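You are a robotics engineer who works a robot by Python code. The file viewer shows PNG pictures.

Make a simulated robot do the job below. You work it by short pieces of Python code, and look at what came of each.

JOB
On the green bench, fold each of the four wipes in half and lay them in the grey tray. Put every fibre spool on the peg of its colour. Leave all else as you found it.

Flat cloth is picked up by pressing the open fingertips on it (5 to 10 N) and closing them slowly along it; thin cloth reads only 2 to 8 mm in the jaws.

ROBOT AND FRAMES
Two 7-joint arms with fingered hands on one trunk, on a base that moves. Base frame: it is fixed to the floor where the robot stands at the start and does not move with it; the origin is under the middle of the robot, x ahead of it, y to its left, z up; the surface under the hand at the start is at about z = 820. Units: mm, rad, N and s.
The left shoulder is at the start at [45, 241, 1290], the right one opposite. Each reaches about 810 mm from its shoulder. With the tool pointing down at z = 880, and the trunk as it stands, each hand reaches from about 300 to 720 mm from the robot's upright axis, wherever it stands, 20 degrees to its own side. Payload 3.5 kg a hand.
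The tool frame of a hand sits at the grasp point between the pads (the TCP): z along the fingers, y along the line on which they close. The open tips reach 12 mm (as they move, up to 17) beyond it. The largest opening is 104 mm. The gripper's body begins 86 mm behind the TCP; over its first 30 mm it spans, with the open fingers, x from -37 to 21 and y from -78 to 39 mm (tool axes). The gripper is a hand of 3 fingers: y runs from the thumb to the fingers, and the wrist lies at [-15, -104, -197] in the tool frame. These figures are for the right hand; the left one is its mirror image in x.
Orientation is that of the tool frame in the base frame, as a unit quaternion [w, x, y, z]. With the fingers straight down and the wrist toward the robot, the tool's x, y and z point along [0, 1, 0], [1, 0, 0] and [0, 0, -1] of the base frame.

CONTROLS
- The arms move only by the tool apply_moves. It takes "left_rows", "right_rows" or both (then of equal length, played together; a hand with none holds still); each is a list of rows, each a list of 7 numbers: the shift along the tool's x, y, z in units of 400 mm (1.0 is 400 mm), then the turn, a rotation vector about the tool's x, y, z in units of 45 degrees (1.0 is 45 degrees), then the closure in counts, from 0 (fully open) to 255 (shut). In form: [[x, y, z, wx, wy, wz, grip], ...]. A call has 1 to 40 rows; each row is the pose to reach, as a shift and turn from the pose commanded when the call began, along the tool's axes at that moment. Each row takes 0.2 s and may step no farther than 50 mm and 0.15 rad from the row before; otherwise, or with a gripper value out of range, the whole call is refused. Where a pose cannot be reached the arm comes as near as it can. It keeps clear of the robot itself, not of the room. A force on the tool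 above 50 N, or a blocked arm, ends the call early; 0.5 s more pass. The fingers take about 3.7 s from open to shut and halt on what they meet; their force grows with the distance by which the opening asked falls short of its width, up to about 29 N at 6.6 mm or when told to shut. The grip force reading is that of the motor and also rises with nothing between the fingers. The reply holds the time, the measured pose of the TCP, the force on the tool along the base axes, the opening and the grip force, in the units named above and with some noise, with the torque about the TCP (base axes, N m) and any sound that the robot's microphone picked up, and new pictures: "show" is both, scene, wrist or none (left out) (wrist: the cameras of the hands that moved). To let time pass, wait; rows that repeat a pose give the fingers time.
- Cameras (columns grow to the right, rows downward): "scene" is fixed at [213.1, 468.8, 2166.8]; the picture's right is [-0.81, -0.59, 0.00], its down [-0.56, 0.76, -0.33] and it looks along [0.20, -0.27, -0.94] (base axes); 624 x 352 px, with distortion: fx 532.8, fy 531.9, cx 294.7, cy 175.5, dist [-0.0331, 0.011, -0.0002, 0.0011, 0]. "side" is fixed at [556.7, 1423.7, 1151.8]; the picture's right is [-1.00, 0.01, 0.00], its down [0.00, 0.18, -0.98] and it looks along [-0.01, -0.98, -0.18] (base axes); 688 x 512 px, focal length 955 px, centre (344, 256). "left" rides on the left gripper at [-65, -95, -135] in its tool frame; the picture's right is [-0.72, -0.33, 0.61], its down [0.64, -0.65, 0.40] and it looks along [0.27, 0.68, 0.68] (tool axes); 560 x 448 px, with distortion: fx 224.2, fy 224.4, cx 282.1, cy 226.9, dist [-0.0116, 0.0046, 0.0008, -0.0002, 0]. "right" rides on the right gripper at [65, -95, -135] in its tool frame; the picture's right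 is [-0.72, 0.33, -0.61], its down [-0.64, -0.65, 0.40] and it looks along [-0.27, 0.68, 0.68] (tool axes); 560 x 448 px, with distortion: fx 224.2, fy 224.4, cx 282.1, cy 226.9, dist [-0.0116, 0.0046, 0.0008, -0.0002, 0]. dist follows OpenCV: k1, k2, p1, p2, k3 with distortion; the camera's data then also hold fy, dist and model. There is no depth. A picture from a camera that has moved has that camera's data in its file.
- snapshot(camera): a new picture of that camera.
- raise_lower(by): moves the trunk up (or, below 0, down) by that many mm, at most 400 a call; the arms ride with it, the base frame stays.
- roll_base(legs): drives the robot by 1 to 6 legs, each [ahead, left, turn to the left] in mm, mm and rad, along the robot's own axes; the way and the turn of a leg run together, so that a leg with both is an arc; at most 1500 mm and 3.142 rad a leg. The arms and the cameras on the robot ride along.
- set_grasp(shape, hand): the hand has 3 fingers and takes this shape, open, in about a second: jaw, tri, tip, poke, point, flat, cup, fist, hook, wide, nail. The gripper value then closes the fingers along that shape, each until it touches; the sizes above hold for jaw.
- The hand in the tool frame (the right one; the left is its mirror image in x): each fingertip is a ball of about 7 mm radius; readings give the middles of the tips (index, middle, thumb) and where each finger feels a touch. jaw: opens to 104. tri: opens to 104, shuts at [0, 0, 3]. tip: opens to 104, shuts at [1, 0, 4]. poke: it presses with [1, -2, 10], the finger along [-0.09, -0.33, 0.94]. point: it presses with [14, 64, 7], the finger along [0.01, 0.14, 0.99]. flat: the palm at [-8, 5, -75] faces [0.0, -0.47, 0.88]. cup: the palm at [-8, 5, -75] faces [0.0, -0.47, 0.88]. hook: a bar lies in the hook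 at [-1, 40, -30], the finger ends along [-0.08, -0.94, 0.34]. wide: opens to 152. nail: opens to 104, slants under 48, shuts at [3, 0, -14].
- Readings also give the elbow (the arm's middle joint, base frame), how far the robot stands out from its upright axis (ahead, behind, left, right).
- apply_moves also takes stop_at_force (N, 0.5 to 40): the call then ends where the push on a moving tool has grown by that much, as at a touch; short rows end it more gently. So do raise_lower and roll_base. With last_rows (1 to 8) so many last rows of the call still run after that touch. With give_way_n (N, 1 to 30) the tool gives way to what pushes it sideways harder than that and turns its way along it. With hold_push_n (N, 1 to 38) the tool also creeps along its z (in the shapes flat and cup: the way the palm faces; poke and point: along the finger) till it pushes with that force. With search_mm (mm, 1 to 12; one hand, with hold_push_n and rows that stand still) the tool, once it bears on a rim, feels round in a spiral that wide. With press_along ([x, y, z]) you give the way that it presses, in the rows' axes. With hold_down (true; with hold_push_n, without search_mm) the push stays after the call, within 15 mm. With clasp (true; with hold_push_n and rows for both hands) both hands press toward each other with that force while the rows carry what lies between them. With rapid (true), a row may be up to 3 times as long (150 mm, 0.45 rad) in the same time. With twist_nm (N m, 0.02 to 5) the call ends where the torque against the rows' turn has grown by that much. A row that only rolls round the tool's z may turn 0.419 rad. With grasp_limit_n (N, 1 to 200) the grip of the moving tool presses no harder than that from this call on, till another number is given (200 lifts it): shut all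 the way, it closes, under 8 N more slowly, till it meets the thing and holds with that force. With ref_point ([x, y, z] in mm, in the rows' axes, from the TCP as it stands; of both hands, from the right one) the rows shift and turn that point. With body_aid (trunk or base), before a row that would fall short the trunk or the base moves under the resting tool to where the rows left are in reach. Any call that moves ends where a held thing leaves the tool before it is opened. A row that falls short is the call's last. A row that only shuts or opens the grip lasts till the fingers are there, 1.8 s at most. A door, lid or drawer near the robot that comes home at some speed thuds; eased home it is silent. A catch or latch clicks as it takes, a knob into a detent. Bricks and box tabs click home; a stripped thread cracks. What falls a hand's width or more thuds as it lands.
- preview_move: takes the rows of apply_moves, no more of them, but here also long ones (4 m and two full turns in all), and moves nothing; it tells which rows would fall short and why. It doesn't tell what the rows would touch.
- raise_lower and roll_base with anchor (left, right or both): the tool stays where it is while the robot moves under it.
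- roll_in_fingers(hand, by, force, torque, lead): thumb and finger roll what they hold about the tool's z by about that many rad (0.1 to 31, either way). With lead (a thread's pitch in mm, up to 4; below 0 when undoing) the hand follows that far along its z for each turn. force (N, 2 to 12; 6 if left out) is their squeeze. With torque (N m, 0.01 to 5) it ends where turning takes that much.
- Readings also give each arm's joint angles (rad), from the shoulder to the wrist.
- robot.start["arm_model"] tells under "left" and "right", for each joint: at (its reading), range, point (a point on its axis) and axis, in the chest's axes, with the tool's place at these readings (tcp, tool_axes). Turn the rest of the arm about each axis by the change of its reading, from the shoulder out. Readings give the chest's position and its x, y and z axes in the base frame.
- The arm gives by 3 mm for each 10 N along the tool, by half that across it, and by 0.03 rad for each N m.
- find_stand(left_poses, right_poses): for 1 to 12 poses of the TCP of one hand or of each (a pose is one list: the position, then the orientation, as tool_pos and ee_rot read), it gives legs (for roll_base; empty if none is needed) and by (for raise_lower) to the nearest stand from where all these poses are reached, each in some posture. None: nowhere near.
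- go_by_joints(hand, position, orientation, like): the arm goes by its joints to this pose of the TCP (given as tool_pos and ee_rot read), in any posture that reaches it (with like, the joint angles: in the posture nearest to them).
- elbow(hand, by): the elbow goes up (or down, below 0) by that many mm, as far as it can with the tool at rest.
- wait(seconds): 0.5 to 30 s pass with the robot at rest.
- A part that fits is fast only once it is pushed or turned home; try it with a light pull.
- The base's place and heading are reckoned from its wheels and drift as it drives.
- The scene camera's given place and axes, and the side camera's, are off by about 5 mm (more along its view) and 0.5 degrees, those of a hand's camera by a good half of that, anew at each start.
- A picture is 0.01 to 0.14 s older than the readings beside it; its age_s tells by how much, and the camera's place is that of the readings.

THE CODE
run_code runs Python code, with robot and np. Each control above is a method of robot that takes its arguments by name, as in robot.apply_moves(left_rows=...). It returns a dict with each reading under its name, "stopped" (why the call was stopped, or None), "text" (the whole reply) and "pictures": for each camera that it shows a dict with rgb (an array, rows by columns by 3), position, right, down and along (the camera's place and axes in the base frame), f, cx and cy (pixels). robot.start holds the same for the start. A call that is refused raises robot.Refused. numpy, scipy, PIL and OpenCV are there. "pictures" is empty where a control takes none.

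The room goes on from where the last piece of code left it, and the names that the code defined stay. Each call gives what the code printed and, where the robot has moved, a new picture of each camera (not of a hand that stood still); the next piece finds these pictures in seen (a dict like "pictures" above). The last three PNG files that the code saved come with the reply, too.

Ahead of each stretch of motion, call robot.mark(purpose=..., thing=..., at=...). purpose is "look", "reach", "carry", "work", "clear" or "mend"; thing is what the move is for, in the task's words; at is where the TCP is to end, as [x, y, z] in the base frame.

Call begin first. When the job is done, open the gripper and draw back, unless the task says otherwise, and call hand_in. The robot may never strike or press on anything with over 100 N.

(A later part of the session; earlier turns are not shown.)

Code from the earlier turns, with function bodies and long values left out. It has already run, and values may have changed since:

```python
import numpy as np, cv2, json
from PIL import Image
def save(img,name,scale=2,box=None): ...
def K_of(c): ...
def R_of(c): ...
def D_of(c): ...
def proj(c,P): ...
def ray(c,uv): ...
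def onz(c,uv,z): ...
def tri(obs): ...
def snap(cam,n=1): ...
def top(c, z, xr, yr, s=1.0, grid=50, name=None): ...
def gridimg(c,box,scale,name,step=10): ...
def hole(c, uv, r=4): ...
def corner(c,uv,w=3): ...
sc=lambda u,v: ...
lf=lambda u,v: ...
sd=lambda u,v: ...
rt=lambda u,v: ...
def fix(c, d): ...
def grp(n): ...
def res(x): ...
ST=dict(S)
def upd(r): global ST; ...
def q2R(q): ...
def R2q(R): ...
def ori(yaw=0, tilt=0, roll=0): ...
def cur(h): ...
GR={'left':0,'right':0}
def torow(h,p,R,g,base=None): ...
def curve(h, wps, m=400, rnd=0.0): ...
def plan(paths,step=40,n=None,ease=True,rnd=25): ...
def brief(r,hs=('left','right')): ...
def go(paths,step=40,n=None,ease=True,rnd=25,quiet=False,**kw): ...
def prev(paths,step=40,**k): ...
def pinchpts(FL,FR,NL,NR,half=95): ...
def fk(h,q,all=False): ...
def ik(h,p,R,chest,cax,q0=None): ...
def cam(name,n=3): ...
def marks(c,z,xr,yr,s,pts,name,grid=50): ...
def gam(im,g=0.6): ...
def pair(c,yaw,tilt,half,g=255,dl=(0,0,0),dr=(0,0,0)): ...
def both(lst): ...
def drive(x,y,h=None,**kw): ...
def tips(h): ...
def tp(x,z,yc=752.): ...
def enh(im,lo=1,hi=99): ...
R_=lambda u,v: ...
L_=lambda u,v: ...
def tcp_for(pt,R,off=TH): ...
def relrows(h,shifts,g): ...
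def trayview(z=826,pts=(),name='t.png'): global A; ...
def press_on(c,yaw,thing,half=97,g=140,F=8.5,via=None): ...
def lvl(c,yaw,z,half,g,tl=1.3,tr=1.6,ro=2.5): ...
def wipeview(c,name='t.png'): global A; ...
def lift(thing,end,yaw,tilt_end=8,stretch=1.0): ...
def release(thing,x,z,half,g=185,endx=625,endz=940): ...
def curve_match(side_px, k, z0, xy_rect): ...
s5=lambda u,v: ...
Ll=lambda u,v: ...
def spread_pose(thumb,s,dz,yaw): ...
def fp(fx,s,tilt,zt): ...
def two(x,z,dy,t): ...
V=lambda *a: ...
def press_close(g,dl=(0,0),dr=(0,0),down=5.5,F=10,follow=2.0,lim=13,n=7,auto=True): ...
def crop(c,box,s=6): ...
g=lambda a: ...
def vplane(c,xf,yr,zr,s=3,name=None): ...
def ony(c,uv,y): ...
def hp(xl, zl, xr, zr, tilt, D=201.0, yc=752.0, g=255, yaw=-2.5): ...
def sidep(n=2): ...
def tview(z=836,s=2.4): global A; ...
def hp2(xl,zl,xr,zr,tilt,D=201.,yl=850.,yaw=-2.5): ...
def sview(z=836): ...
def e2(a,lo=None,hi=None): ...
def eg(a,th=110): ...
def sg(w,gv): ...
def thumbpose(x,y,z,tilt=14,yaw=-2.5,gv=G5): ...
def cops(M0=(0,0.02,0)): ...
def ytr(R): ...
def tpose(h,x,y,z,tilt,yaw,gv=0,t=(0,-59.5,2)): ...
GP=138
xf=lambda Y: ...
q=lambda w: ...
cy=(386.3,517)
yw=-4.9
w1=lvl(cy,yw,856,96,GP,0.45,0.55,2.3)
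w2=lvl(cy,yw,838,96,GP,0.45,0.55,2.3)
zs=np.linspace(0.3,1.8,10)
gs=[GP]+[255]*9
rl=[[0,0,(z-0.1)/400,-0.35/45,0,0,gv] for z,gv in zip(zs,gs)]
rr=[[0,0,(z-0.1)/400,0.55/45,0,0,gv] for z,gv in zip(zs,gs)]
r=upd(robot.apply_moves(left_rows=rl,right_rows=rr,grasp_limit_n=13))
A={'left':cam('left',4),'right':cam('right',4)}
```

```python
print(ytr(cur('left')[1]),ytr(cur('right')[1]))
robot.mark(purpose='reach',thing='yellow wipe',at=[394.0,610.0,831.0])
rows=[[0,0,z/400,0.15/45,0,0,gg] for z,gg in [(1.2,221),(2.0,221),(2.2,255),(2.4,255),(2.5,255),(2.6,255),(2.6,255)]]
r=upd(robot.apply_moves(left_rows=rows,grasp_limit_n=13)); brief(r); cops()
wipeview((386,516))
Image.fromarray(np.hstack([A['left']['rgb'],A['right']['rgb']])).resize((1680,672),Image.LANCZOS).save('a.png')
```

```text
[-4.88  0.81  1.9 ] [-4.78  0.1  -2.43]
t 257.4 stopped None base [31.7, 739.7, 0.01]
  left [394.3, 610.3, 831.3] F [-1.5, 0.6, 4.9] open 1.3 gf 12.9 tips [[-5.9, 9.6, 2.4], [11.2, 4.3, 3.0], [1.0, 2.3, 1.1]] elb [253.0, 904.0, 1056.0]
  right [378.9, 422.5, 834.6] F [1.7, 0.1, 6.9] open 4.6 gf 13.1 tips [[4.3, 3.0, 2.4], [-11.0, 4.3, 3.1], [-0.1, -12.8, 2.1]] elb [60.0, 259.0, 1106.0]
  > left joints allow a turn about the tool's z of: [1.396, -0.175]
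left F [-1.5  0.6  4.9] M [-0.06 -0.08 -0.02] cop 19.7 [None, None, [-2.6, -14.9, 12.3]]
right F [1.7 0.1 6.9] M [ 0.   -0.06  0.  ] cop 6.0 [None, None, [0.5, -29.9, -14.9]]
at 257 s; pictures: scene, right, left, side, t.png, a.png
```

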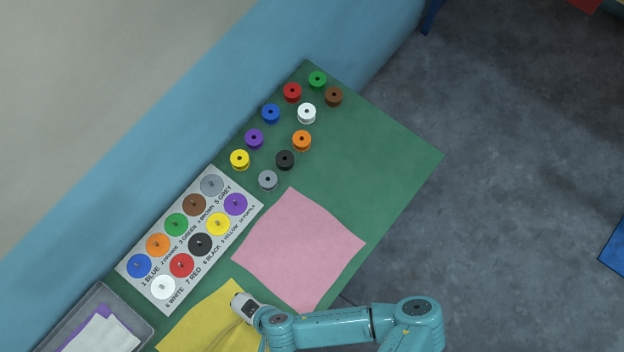

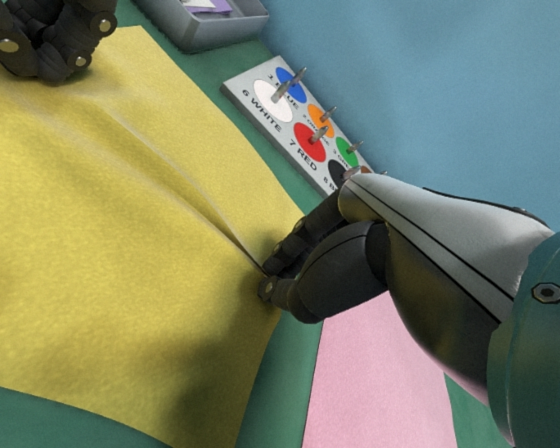

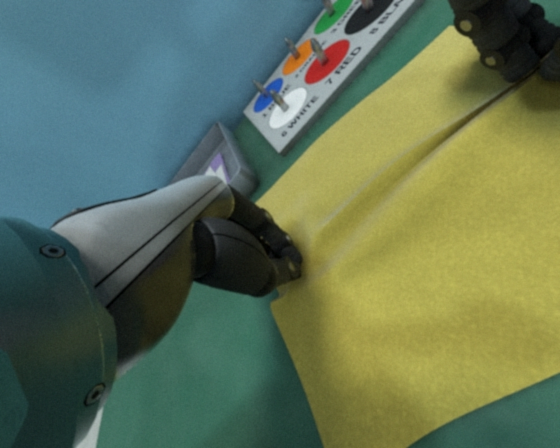

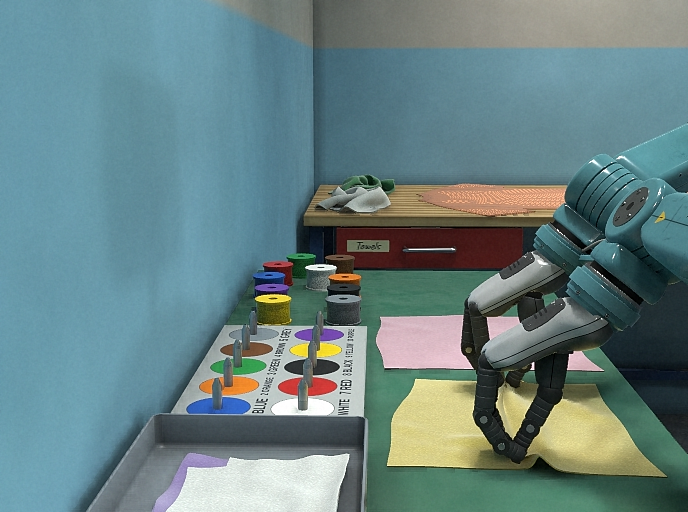

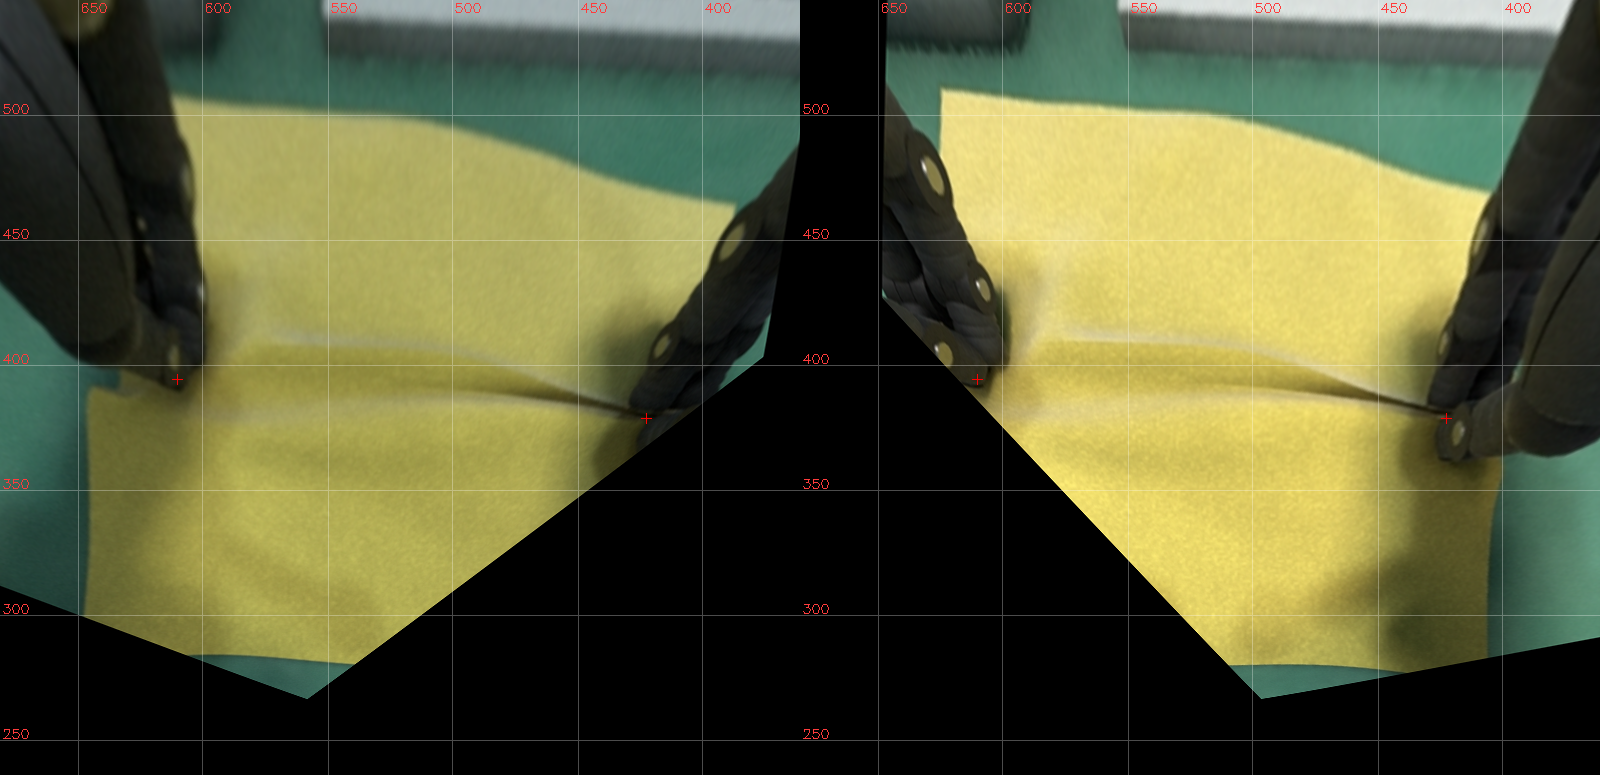

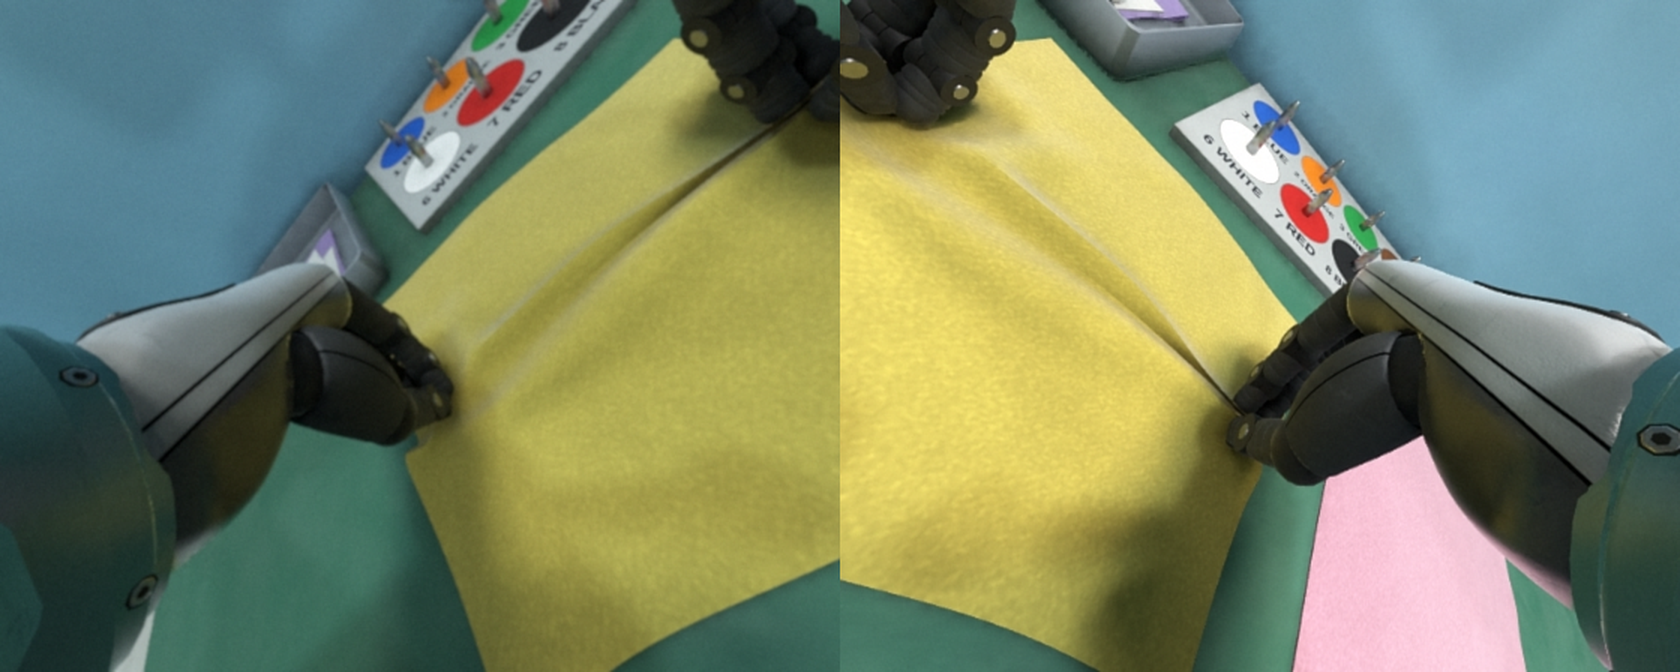

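```python
robot.mark(purpose='mend',thing='yellow wipe',at=[394.0,610.0,852.0])
rows=relrows('left',[(0,0,z) for z in (2.5,5,10,17,23)],255)
r=upd(robot.apply_moves(left_rows=rows)); brief(r); print(ytr(cur('left')[1]),ytr(cur('right')[1]))
wipeview((386,516))
S=sidep(3)
Image.fromarray(crop(S,(370,330,688,500),5)).save('b.png')
Image.fromarray(np.hstack([A['left']['rgb'],A['right']['rgb']])).resize((1680,672),Image.LANCZOS).save('a.png')
```

```text
t 259.2 stopped stopped in row 5 (left hand): the held thing left the tool; the commanded pose is now the measured one base [31.7, 739.7, 0.01]
  left [395.7, 611.7, 850.8] F [0.1, 0.0, -0.5] open 1.3 gf 12.8 tips [[-5.6, 11.0, 2.5], [11.2, 4.3, 3.0], [-0.2, 2.1, 0.4]] elb [257.0, 906.0, 1059.0]
  right [379.6, 422.5, 835.8] F [-0.1, -0.3, 2.0] open 4.6 gf 12.4 tips [[4.3, 3.0, 2.4], [-11.0, 4.3, 3.1], [0.5, -12.3, 3.0]] elb [60.0, 259.0, 1107.0]
  > left joints allow a turn about the tool's z of: [2.443, -0.175]
  > stopped in row 5 (left hand): the held thing left the tool; the commanded pose is now the measured one
[-4.8   0.88  2.15] [-4.77  0.5  -2.33]
at 259 s; pictures: scene, left, side, t.png, b.png, a.png
```

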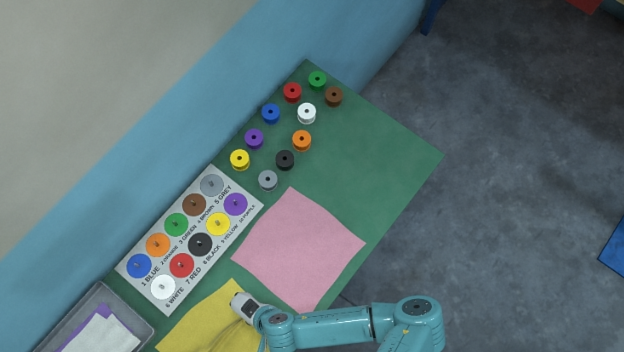

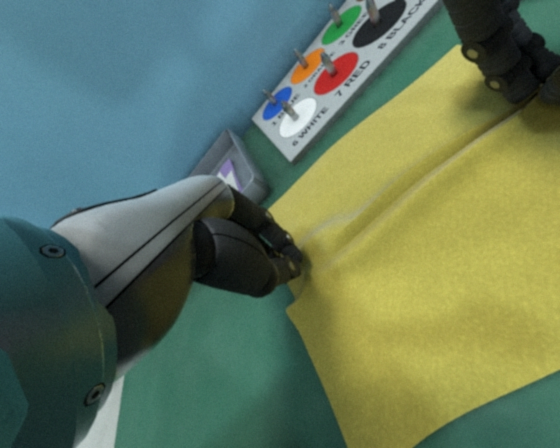

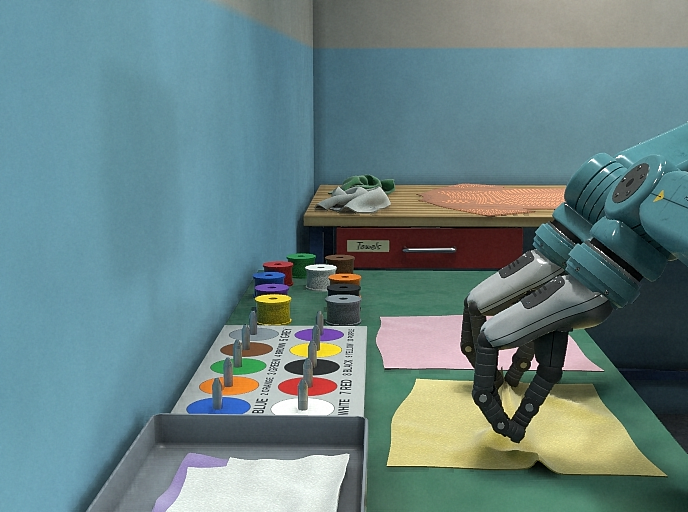

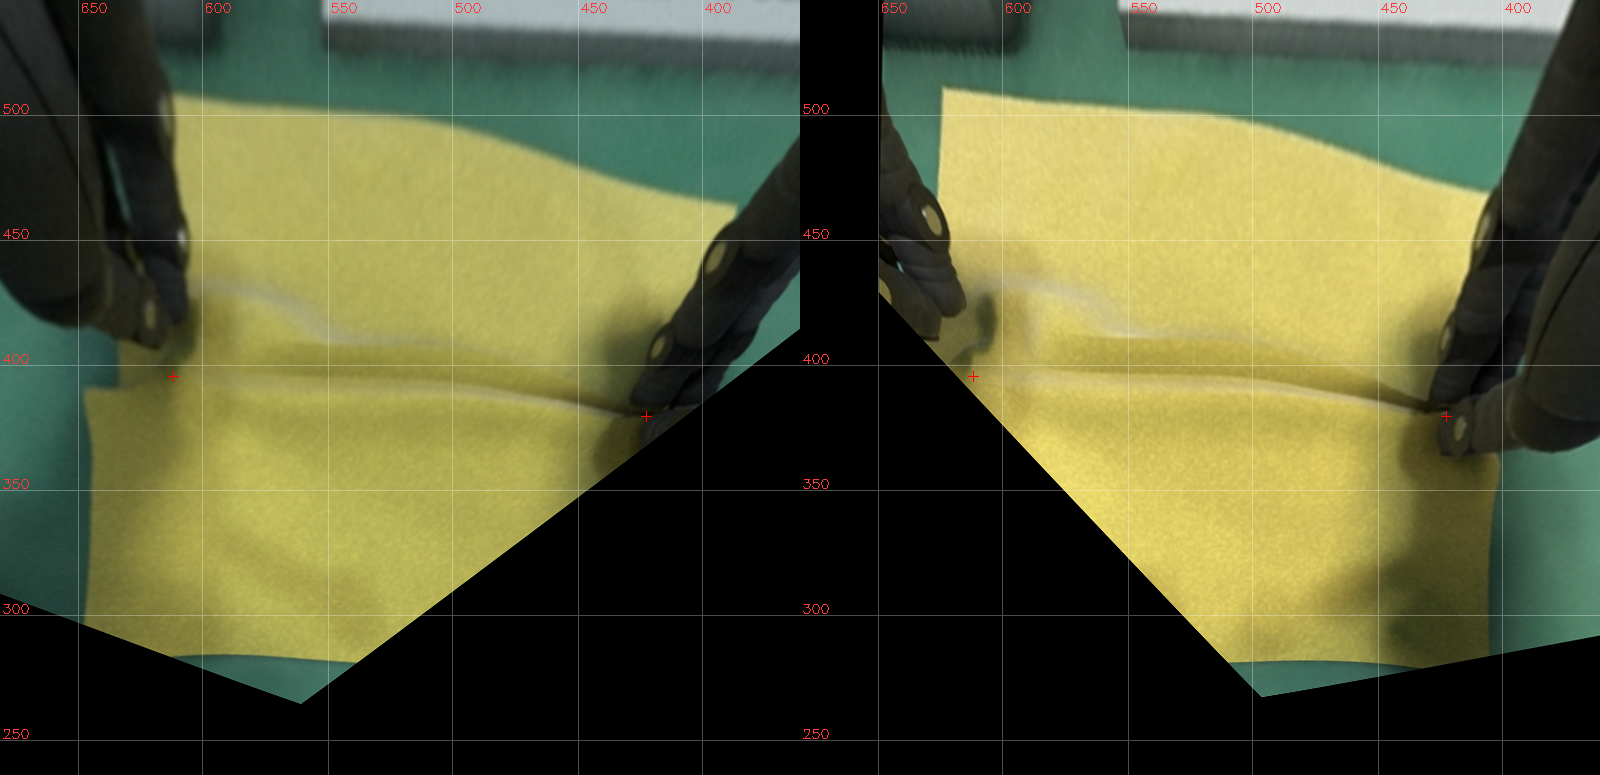

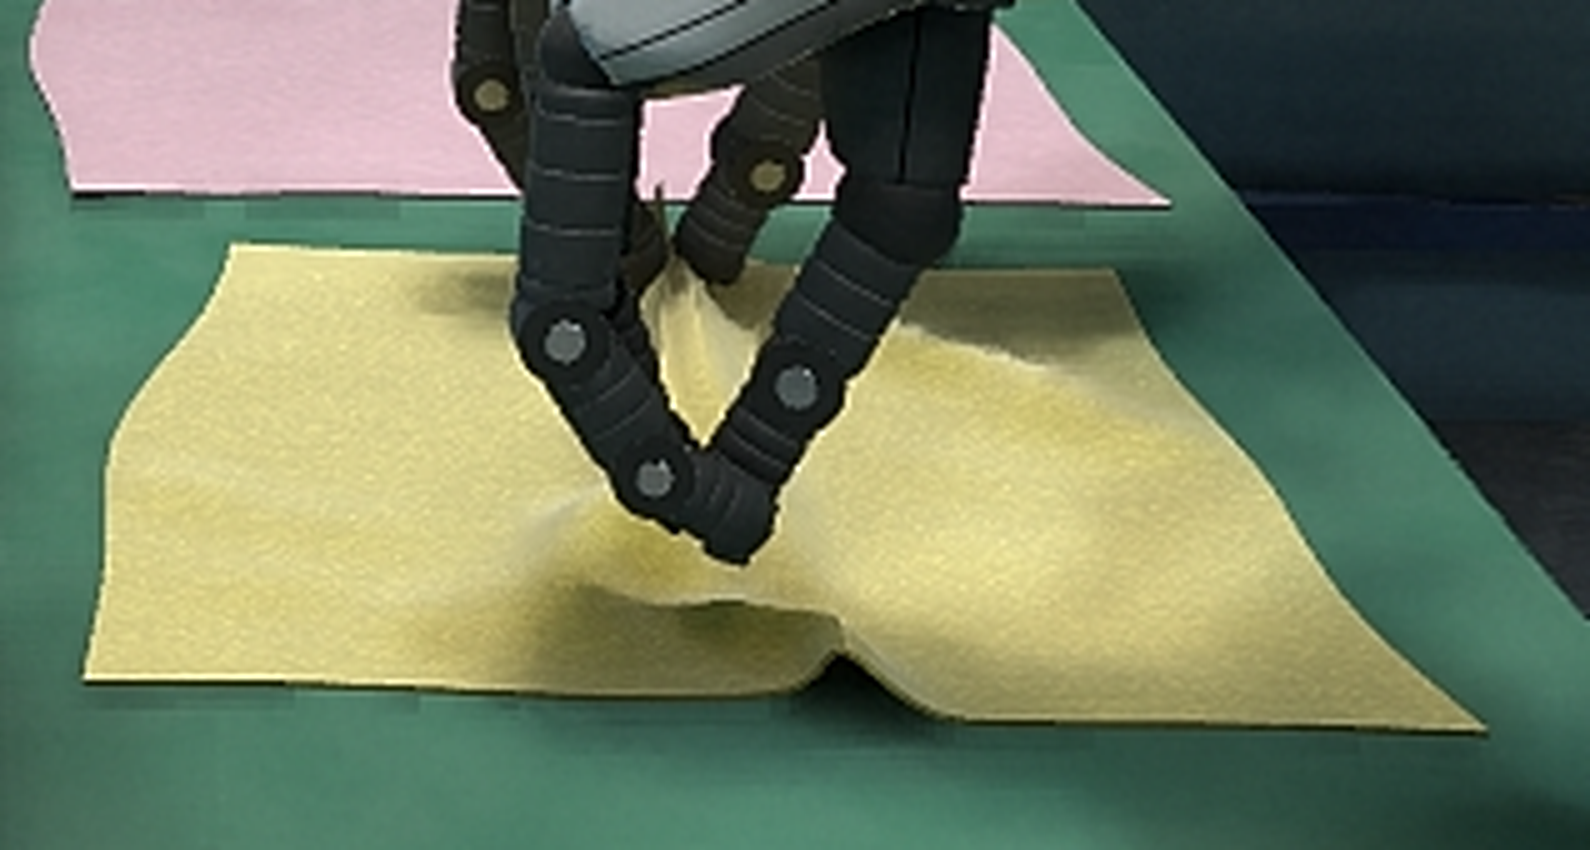

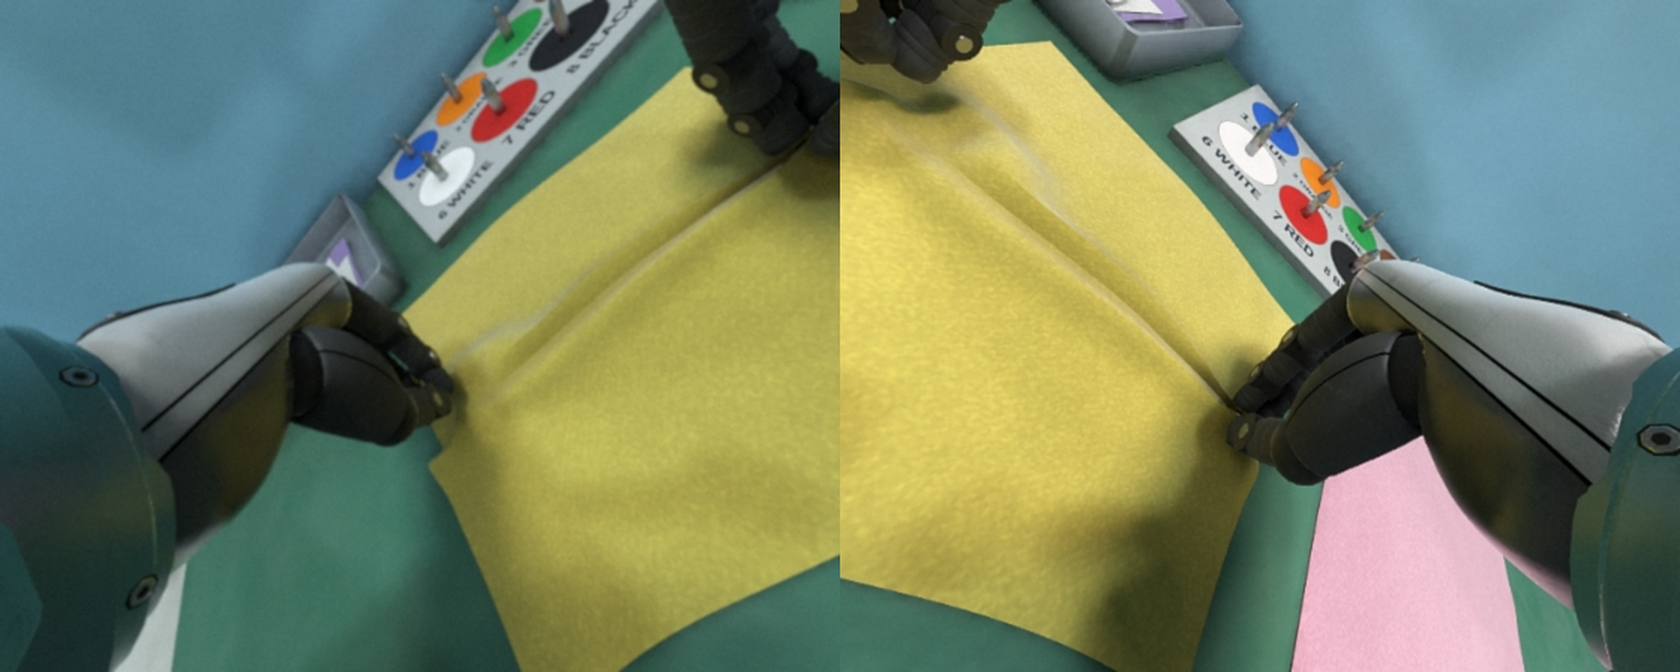

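```python
P=tri([(S,(537.6,460.0)),(A['left'],(286.7,308.0))]); print(P)
print(onz(S,(387,466),822),onz(S,(666.5,476),822))
robot.mark(purpose='mend',thing='yellow wipe',at=[392.0,614.0,838.0])
R=ori(-4.9,0.5,1.8)
r=go({'left':[([394,613,852],R,150),([392,614,845],R,138),([392,614,838.5],R,138)]},n=5)
print(ytr(cur('left')[1])); print(tips('left'))
wipeview((386,516))
S=sidep(3)
Image.fromarray(crop(S,(370,330,688,500),5)).save('b.png')
```

```text
(array([386.44184206, 640.71982344, 829.90509556]), [array([0.56, 0.27]), array([-0.2 , -0.61])])
[[514.77477268 633.03003468 822.        ]] [[281.66521538 656.2934676  822.        ]]
t 260.7 stopped None base [31.7, 739.7, 0.01]
  left [391.9, 613.8, 838.1] F [-0.2, 0.0, 0.4] open 47.8 gf 0.1 tips [[-6.0, 31.2, 4.1], [10.5, 30.6, 3.4], [-0.2, -31.9, 2.6]] elb [253.0, 909.0, 1055.0]
  > left joints allow a turn about the tool's z of: [2.443, -0.175]
[-4.79  0.57  1.81]
[[422.54208502 605.34350029 834.12504861]
 [423.30763382 621.80678477 835.33921467]
 [360.12917388 616.34459047 835.17601867]]
at 261 s; pictures: scene, left, side, t.png, b.png
```

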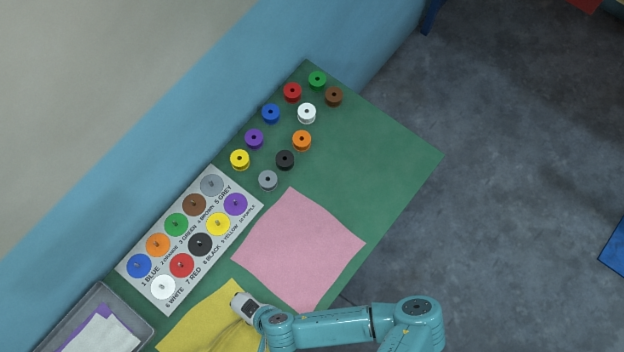

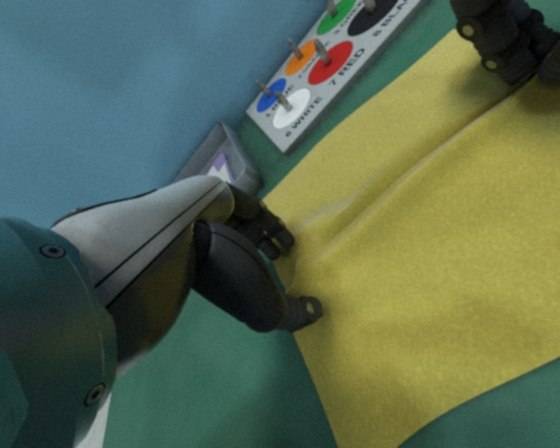

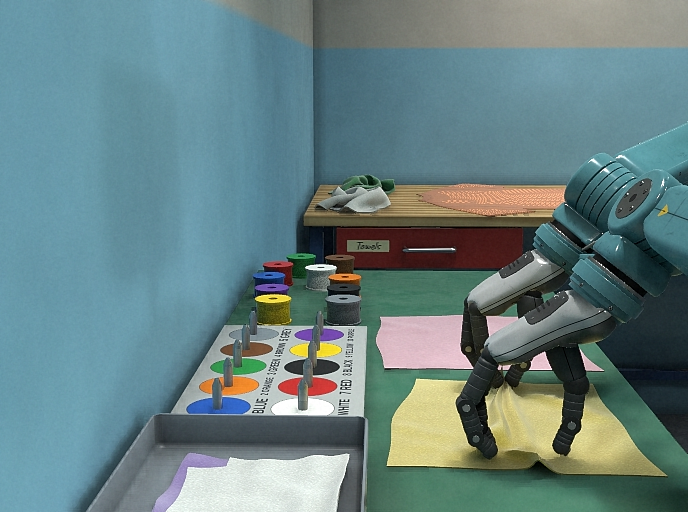

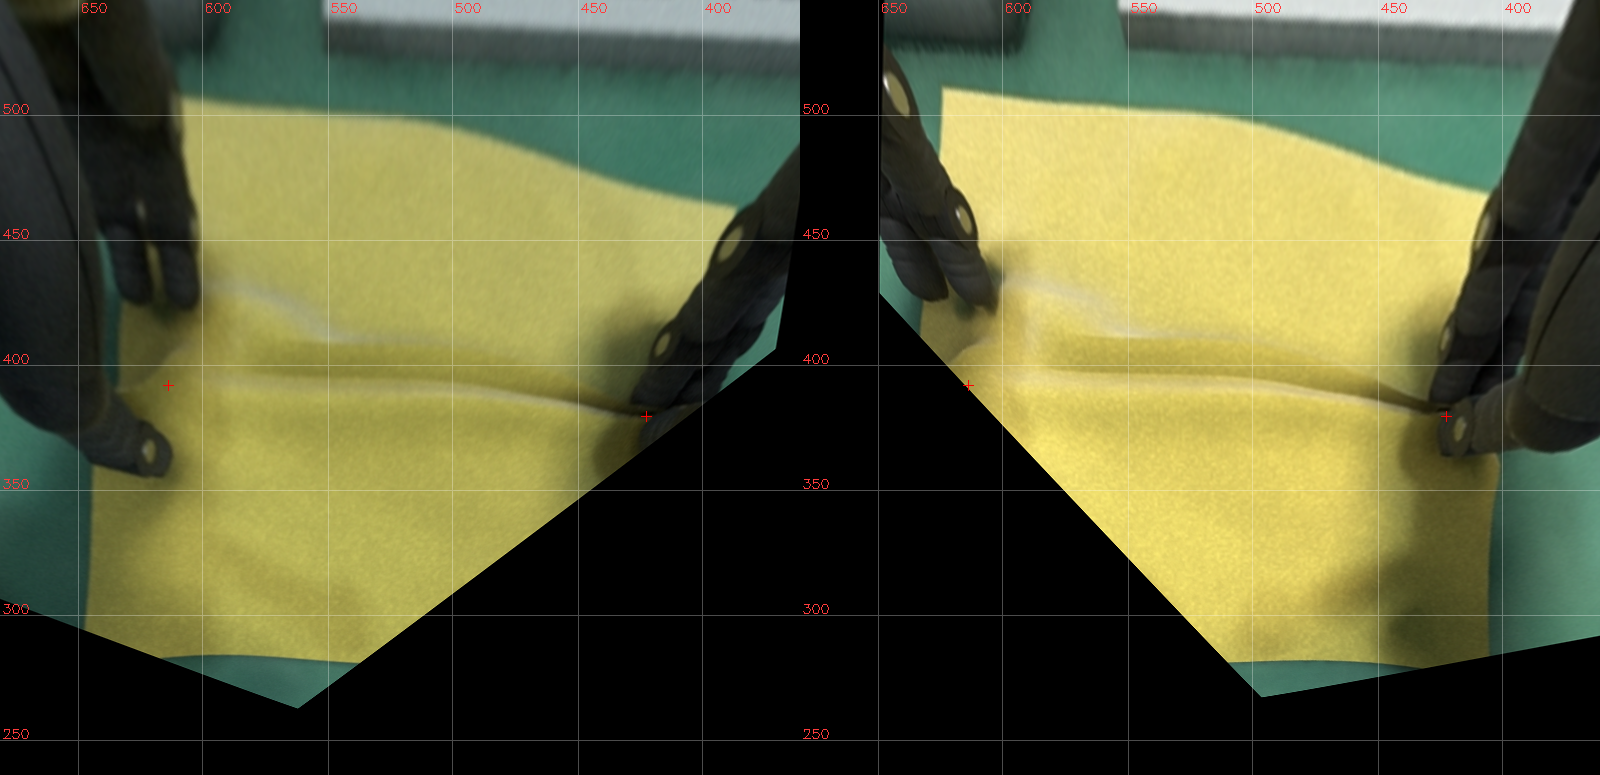

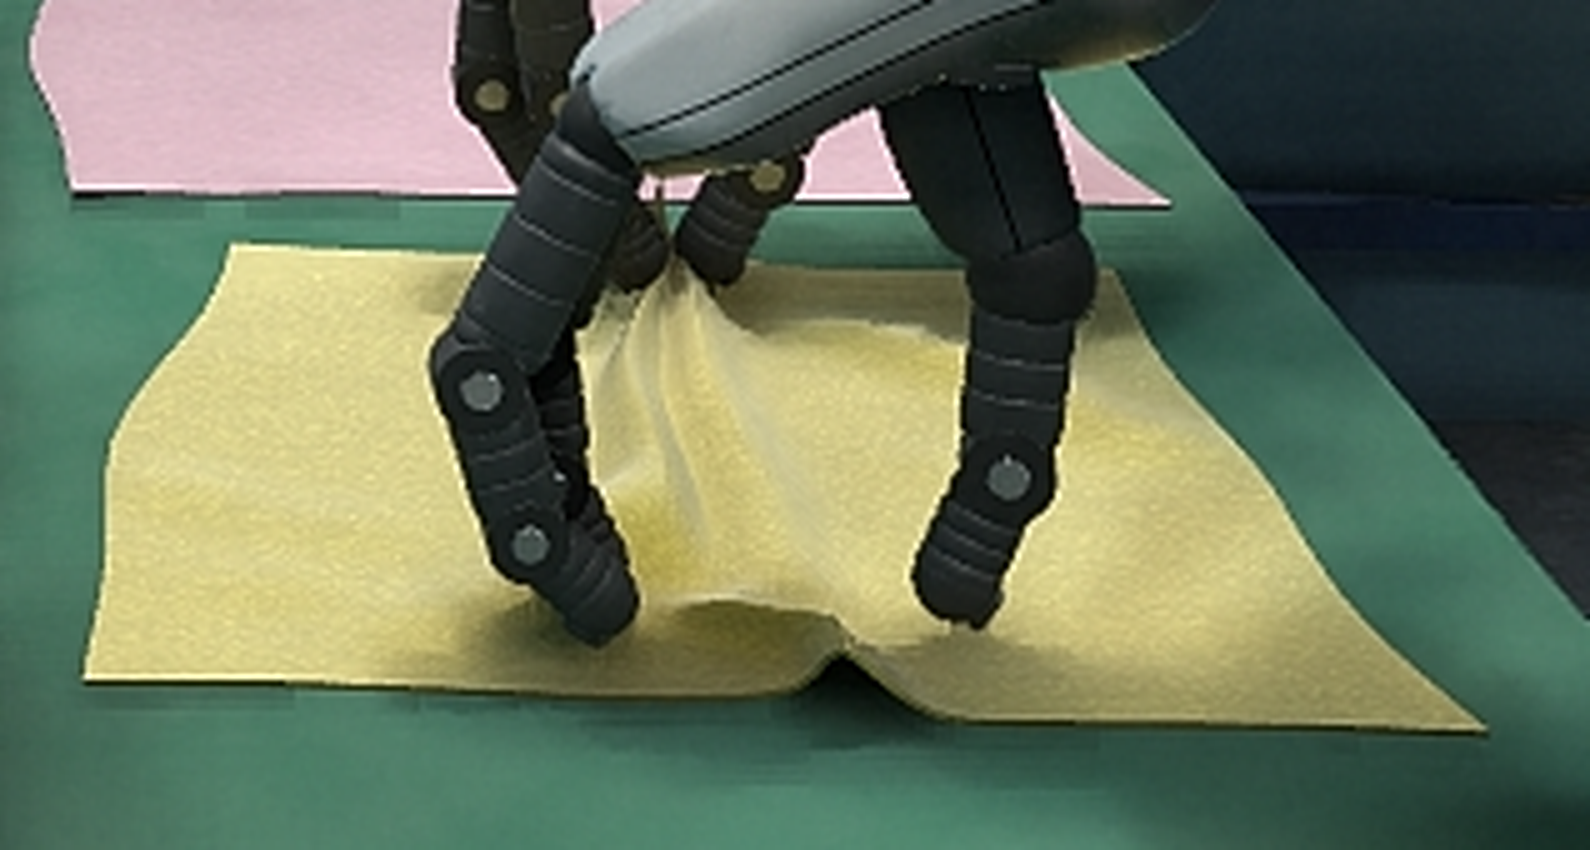

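```python
robot.mark(purpose='mend',thing='yellow wipe',at=[393.0,612.0,832.0])
M0=np.array(ST['left_moment']); print(M0)
R=ori(-4.9,0.7,0.6)
rows=[torow('left',[393,612,z],R,138) for z in (834.6,832.6,832.6,832.6,832.6)]
r=upd(robot.apply_moves(left_rows=rows,hold_push_n=9)); brief(r)
f=np.array(ST['left_contact_force']); m=np.array(ST['left_moment'])-M0
print('F',f,'M',m,'copx',(-m[1]*1000-11*f[0])/f[2],'copy',(m[0]*1000-11*f[1])/f[2],r.get('left_touch'),r.get('left_mean force'))
print(ytr(cur('left')[1])); print(tips('left'))
```

```text
[0.01 0.02 0.  ]
t 261.9 stopped None base [31.7, 739.7, 0.01]
  left [393.3, 610.8, 832.5] F [-1.1, 1.1, 8.1] open 48.1 gf 0.1 tips [[-6.0, 31.2, 4.1], [10.5, 30.6, 3.4], [0.9, -32.4, 3.1]] elb [250.0, 909.0, 1053.0]
  right [379.1, 422.7, 835.7] F [0.7, -0.3, 2.8] open 4.6 gf 13.1 tips [[4.3, 3.0, 2.4], [-11.0, 4.3, 3.1], [0.5, -12.3, 3.0]] elb [60.0, 259.0, 1107.0]
  > left joints allow a turn about the tool's z of: [1.396, -0.175]
F [-1.1  1.1  8.1] M [0.04 0.22 0.  ] copx -25.666666666666668 copy 3.4444444444444446 None [-0.75, 1.32, 12.25]
[-4.78  0.54  0.59]
[[423.93224441 602.25764873 828.63427406]
 [424.70179527 618.74281983 829.49852251]
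 [361.12128422 614.42868128 829.10251221]]
at 262 s; pictures: scene, left, side
```

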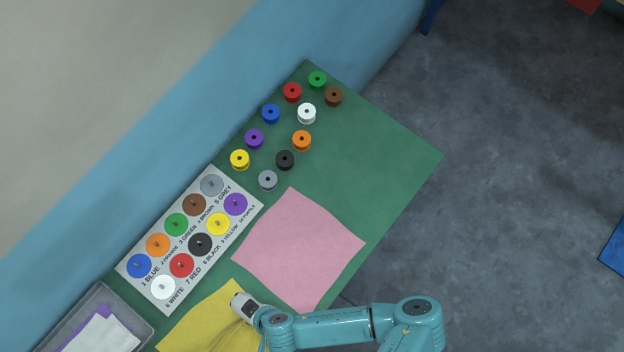

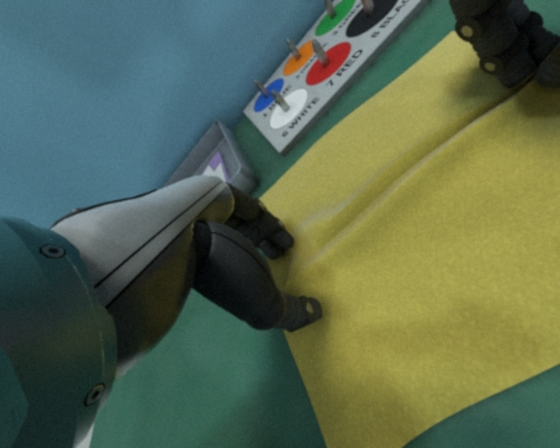

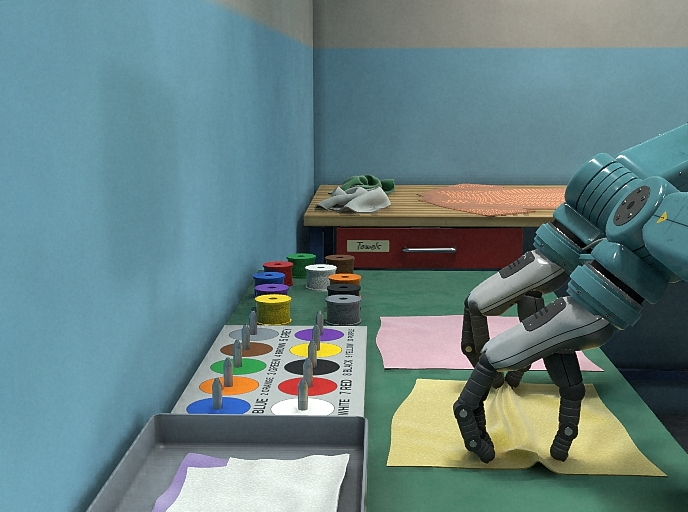

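```python
def copl(h,M0):
    f=np.array(ST[h+'_contact_force']); m=np.array(ST[h+'_moment'])-M0
    c=(-m[1]*1000-11*f[0])/max(f[2],1); print(h,'F',f,'M',m.round(2),'copx',round(c,1),'copy',round((m[0]*1000-11*f[1])/max(f[2],1),1)); return c
rows=[[0,0,0.2/400,0.6/45,0,0,138]]*2
r=upd(robot.apply_moves(left_rows=rows)); brief(r,['left']); c=copl('left',M0)
```

```text
t 262.5 stopped None base [31.7, 739.7, 0.01]
  left [393.8, 611.8, 832.5] F [-1.3, 1.8, 8.0] open 48.0 gf 0.1 tips [[-6.0, 31.2, 4.1], [9.9, 31.4, 4.1], [-0.8, -32.2, 3.4]] elb [251.0, 911.0, 1053.0]
  > left joints allow a turn about the tool's z of: [1.396, -0.175]
left F [-1.3  1.8  8. ] M [ 0.07 -0.11  0.02] copx 15.5 copy 6.3
at 262 s; pictures: scene, side
```

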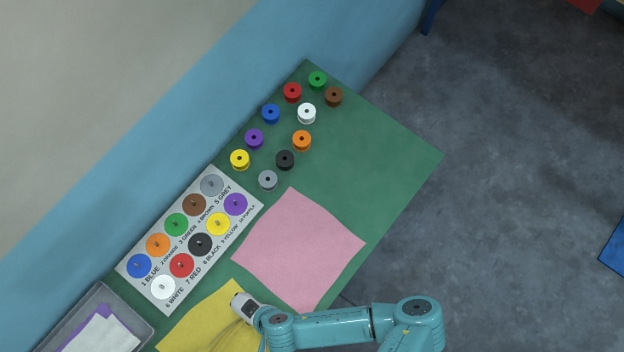

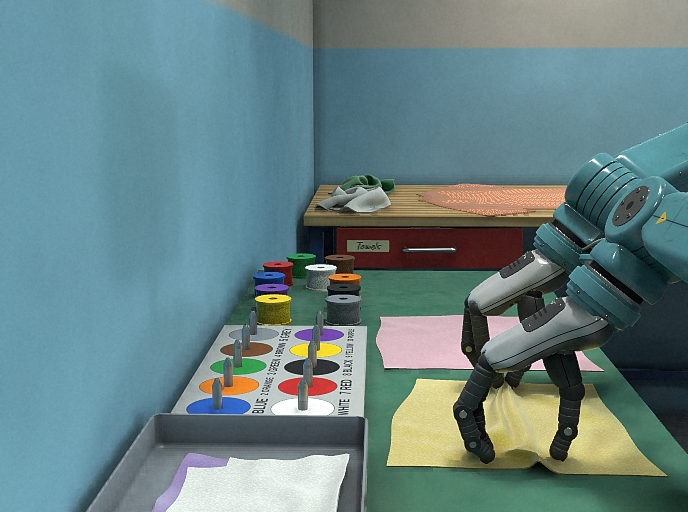

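```python
zs=np.linspace(0.2,1.6,10)
rows=[[0,0,z/400,-0.3/45,0,0,138 if i==0 else 255] for i,z in enumerate(zs)]
r=upd(robot.apply_moves(left_rows=rows,grasp_limit_n=13)); brief(r); copl('left',M0)
wipeview((386,516))
S=sidep(3)
Image.fromarray(crop(S,(370,330,688,500),5)).save('b.png')
```

```text
t 265.9 stopped None base [31.7, 739.7, 0.01]
  left [395.4, 610.7, 831.5] F [2.7, -0.3, 8.7] open 8.9 gf 13.6 tips [[-5.4, 2.1, 2.6], [10.9, 10.5, 2.5], [-1.4, -10.0, 1.6]] elb [251.0, 910.0, 1053.0]
  right [379.1, 422.6, 835.8] F [0.5, -0.1, 2.9] open 4.6 gf 13.0 tips [[4.3, 3.0, 2.4], [-11.0, 4.3, 3.1], [0.5, -12.3, 3.0]] elb [60.0, 259.0, 1107.0]
  > left joints allow a turn about the tool's z of: [1.396, -0.175]
left F [ 2.7 -0.3  8.7] M [-0.11 -0.07 -0.02] copx 4.6 copy -12.3
at 266 s; pictures: scene, left, side, t.png, b.png
```

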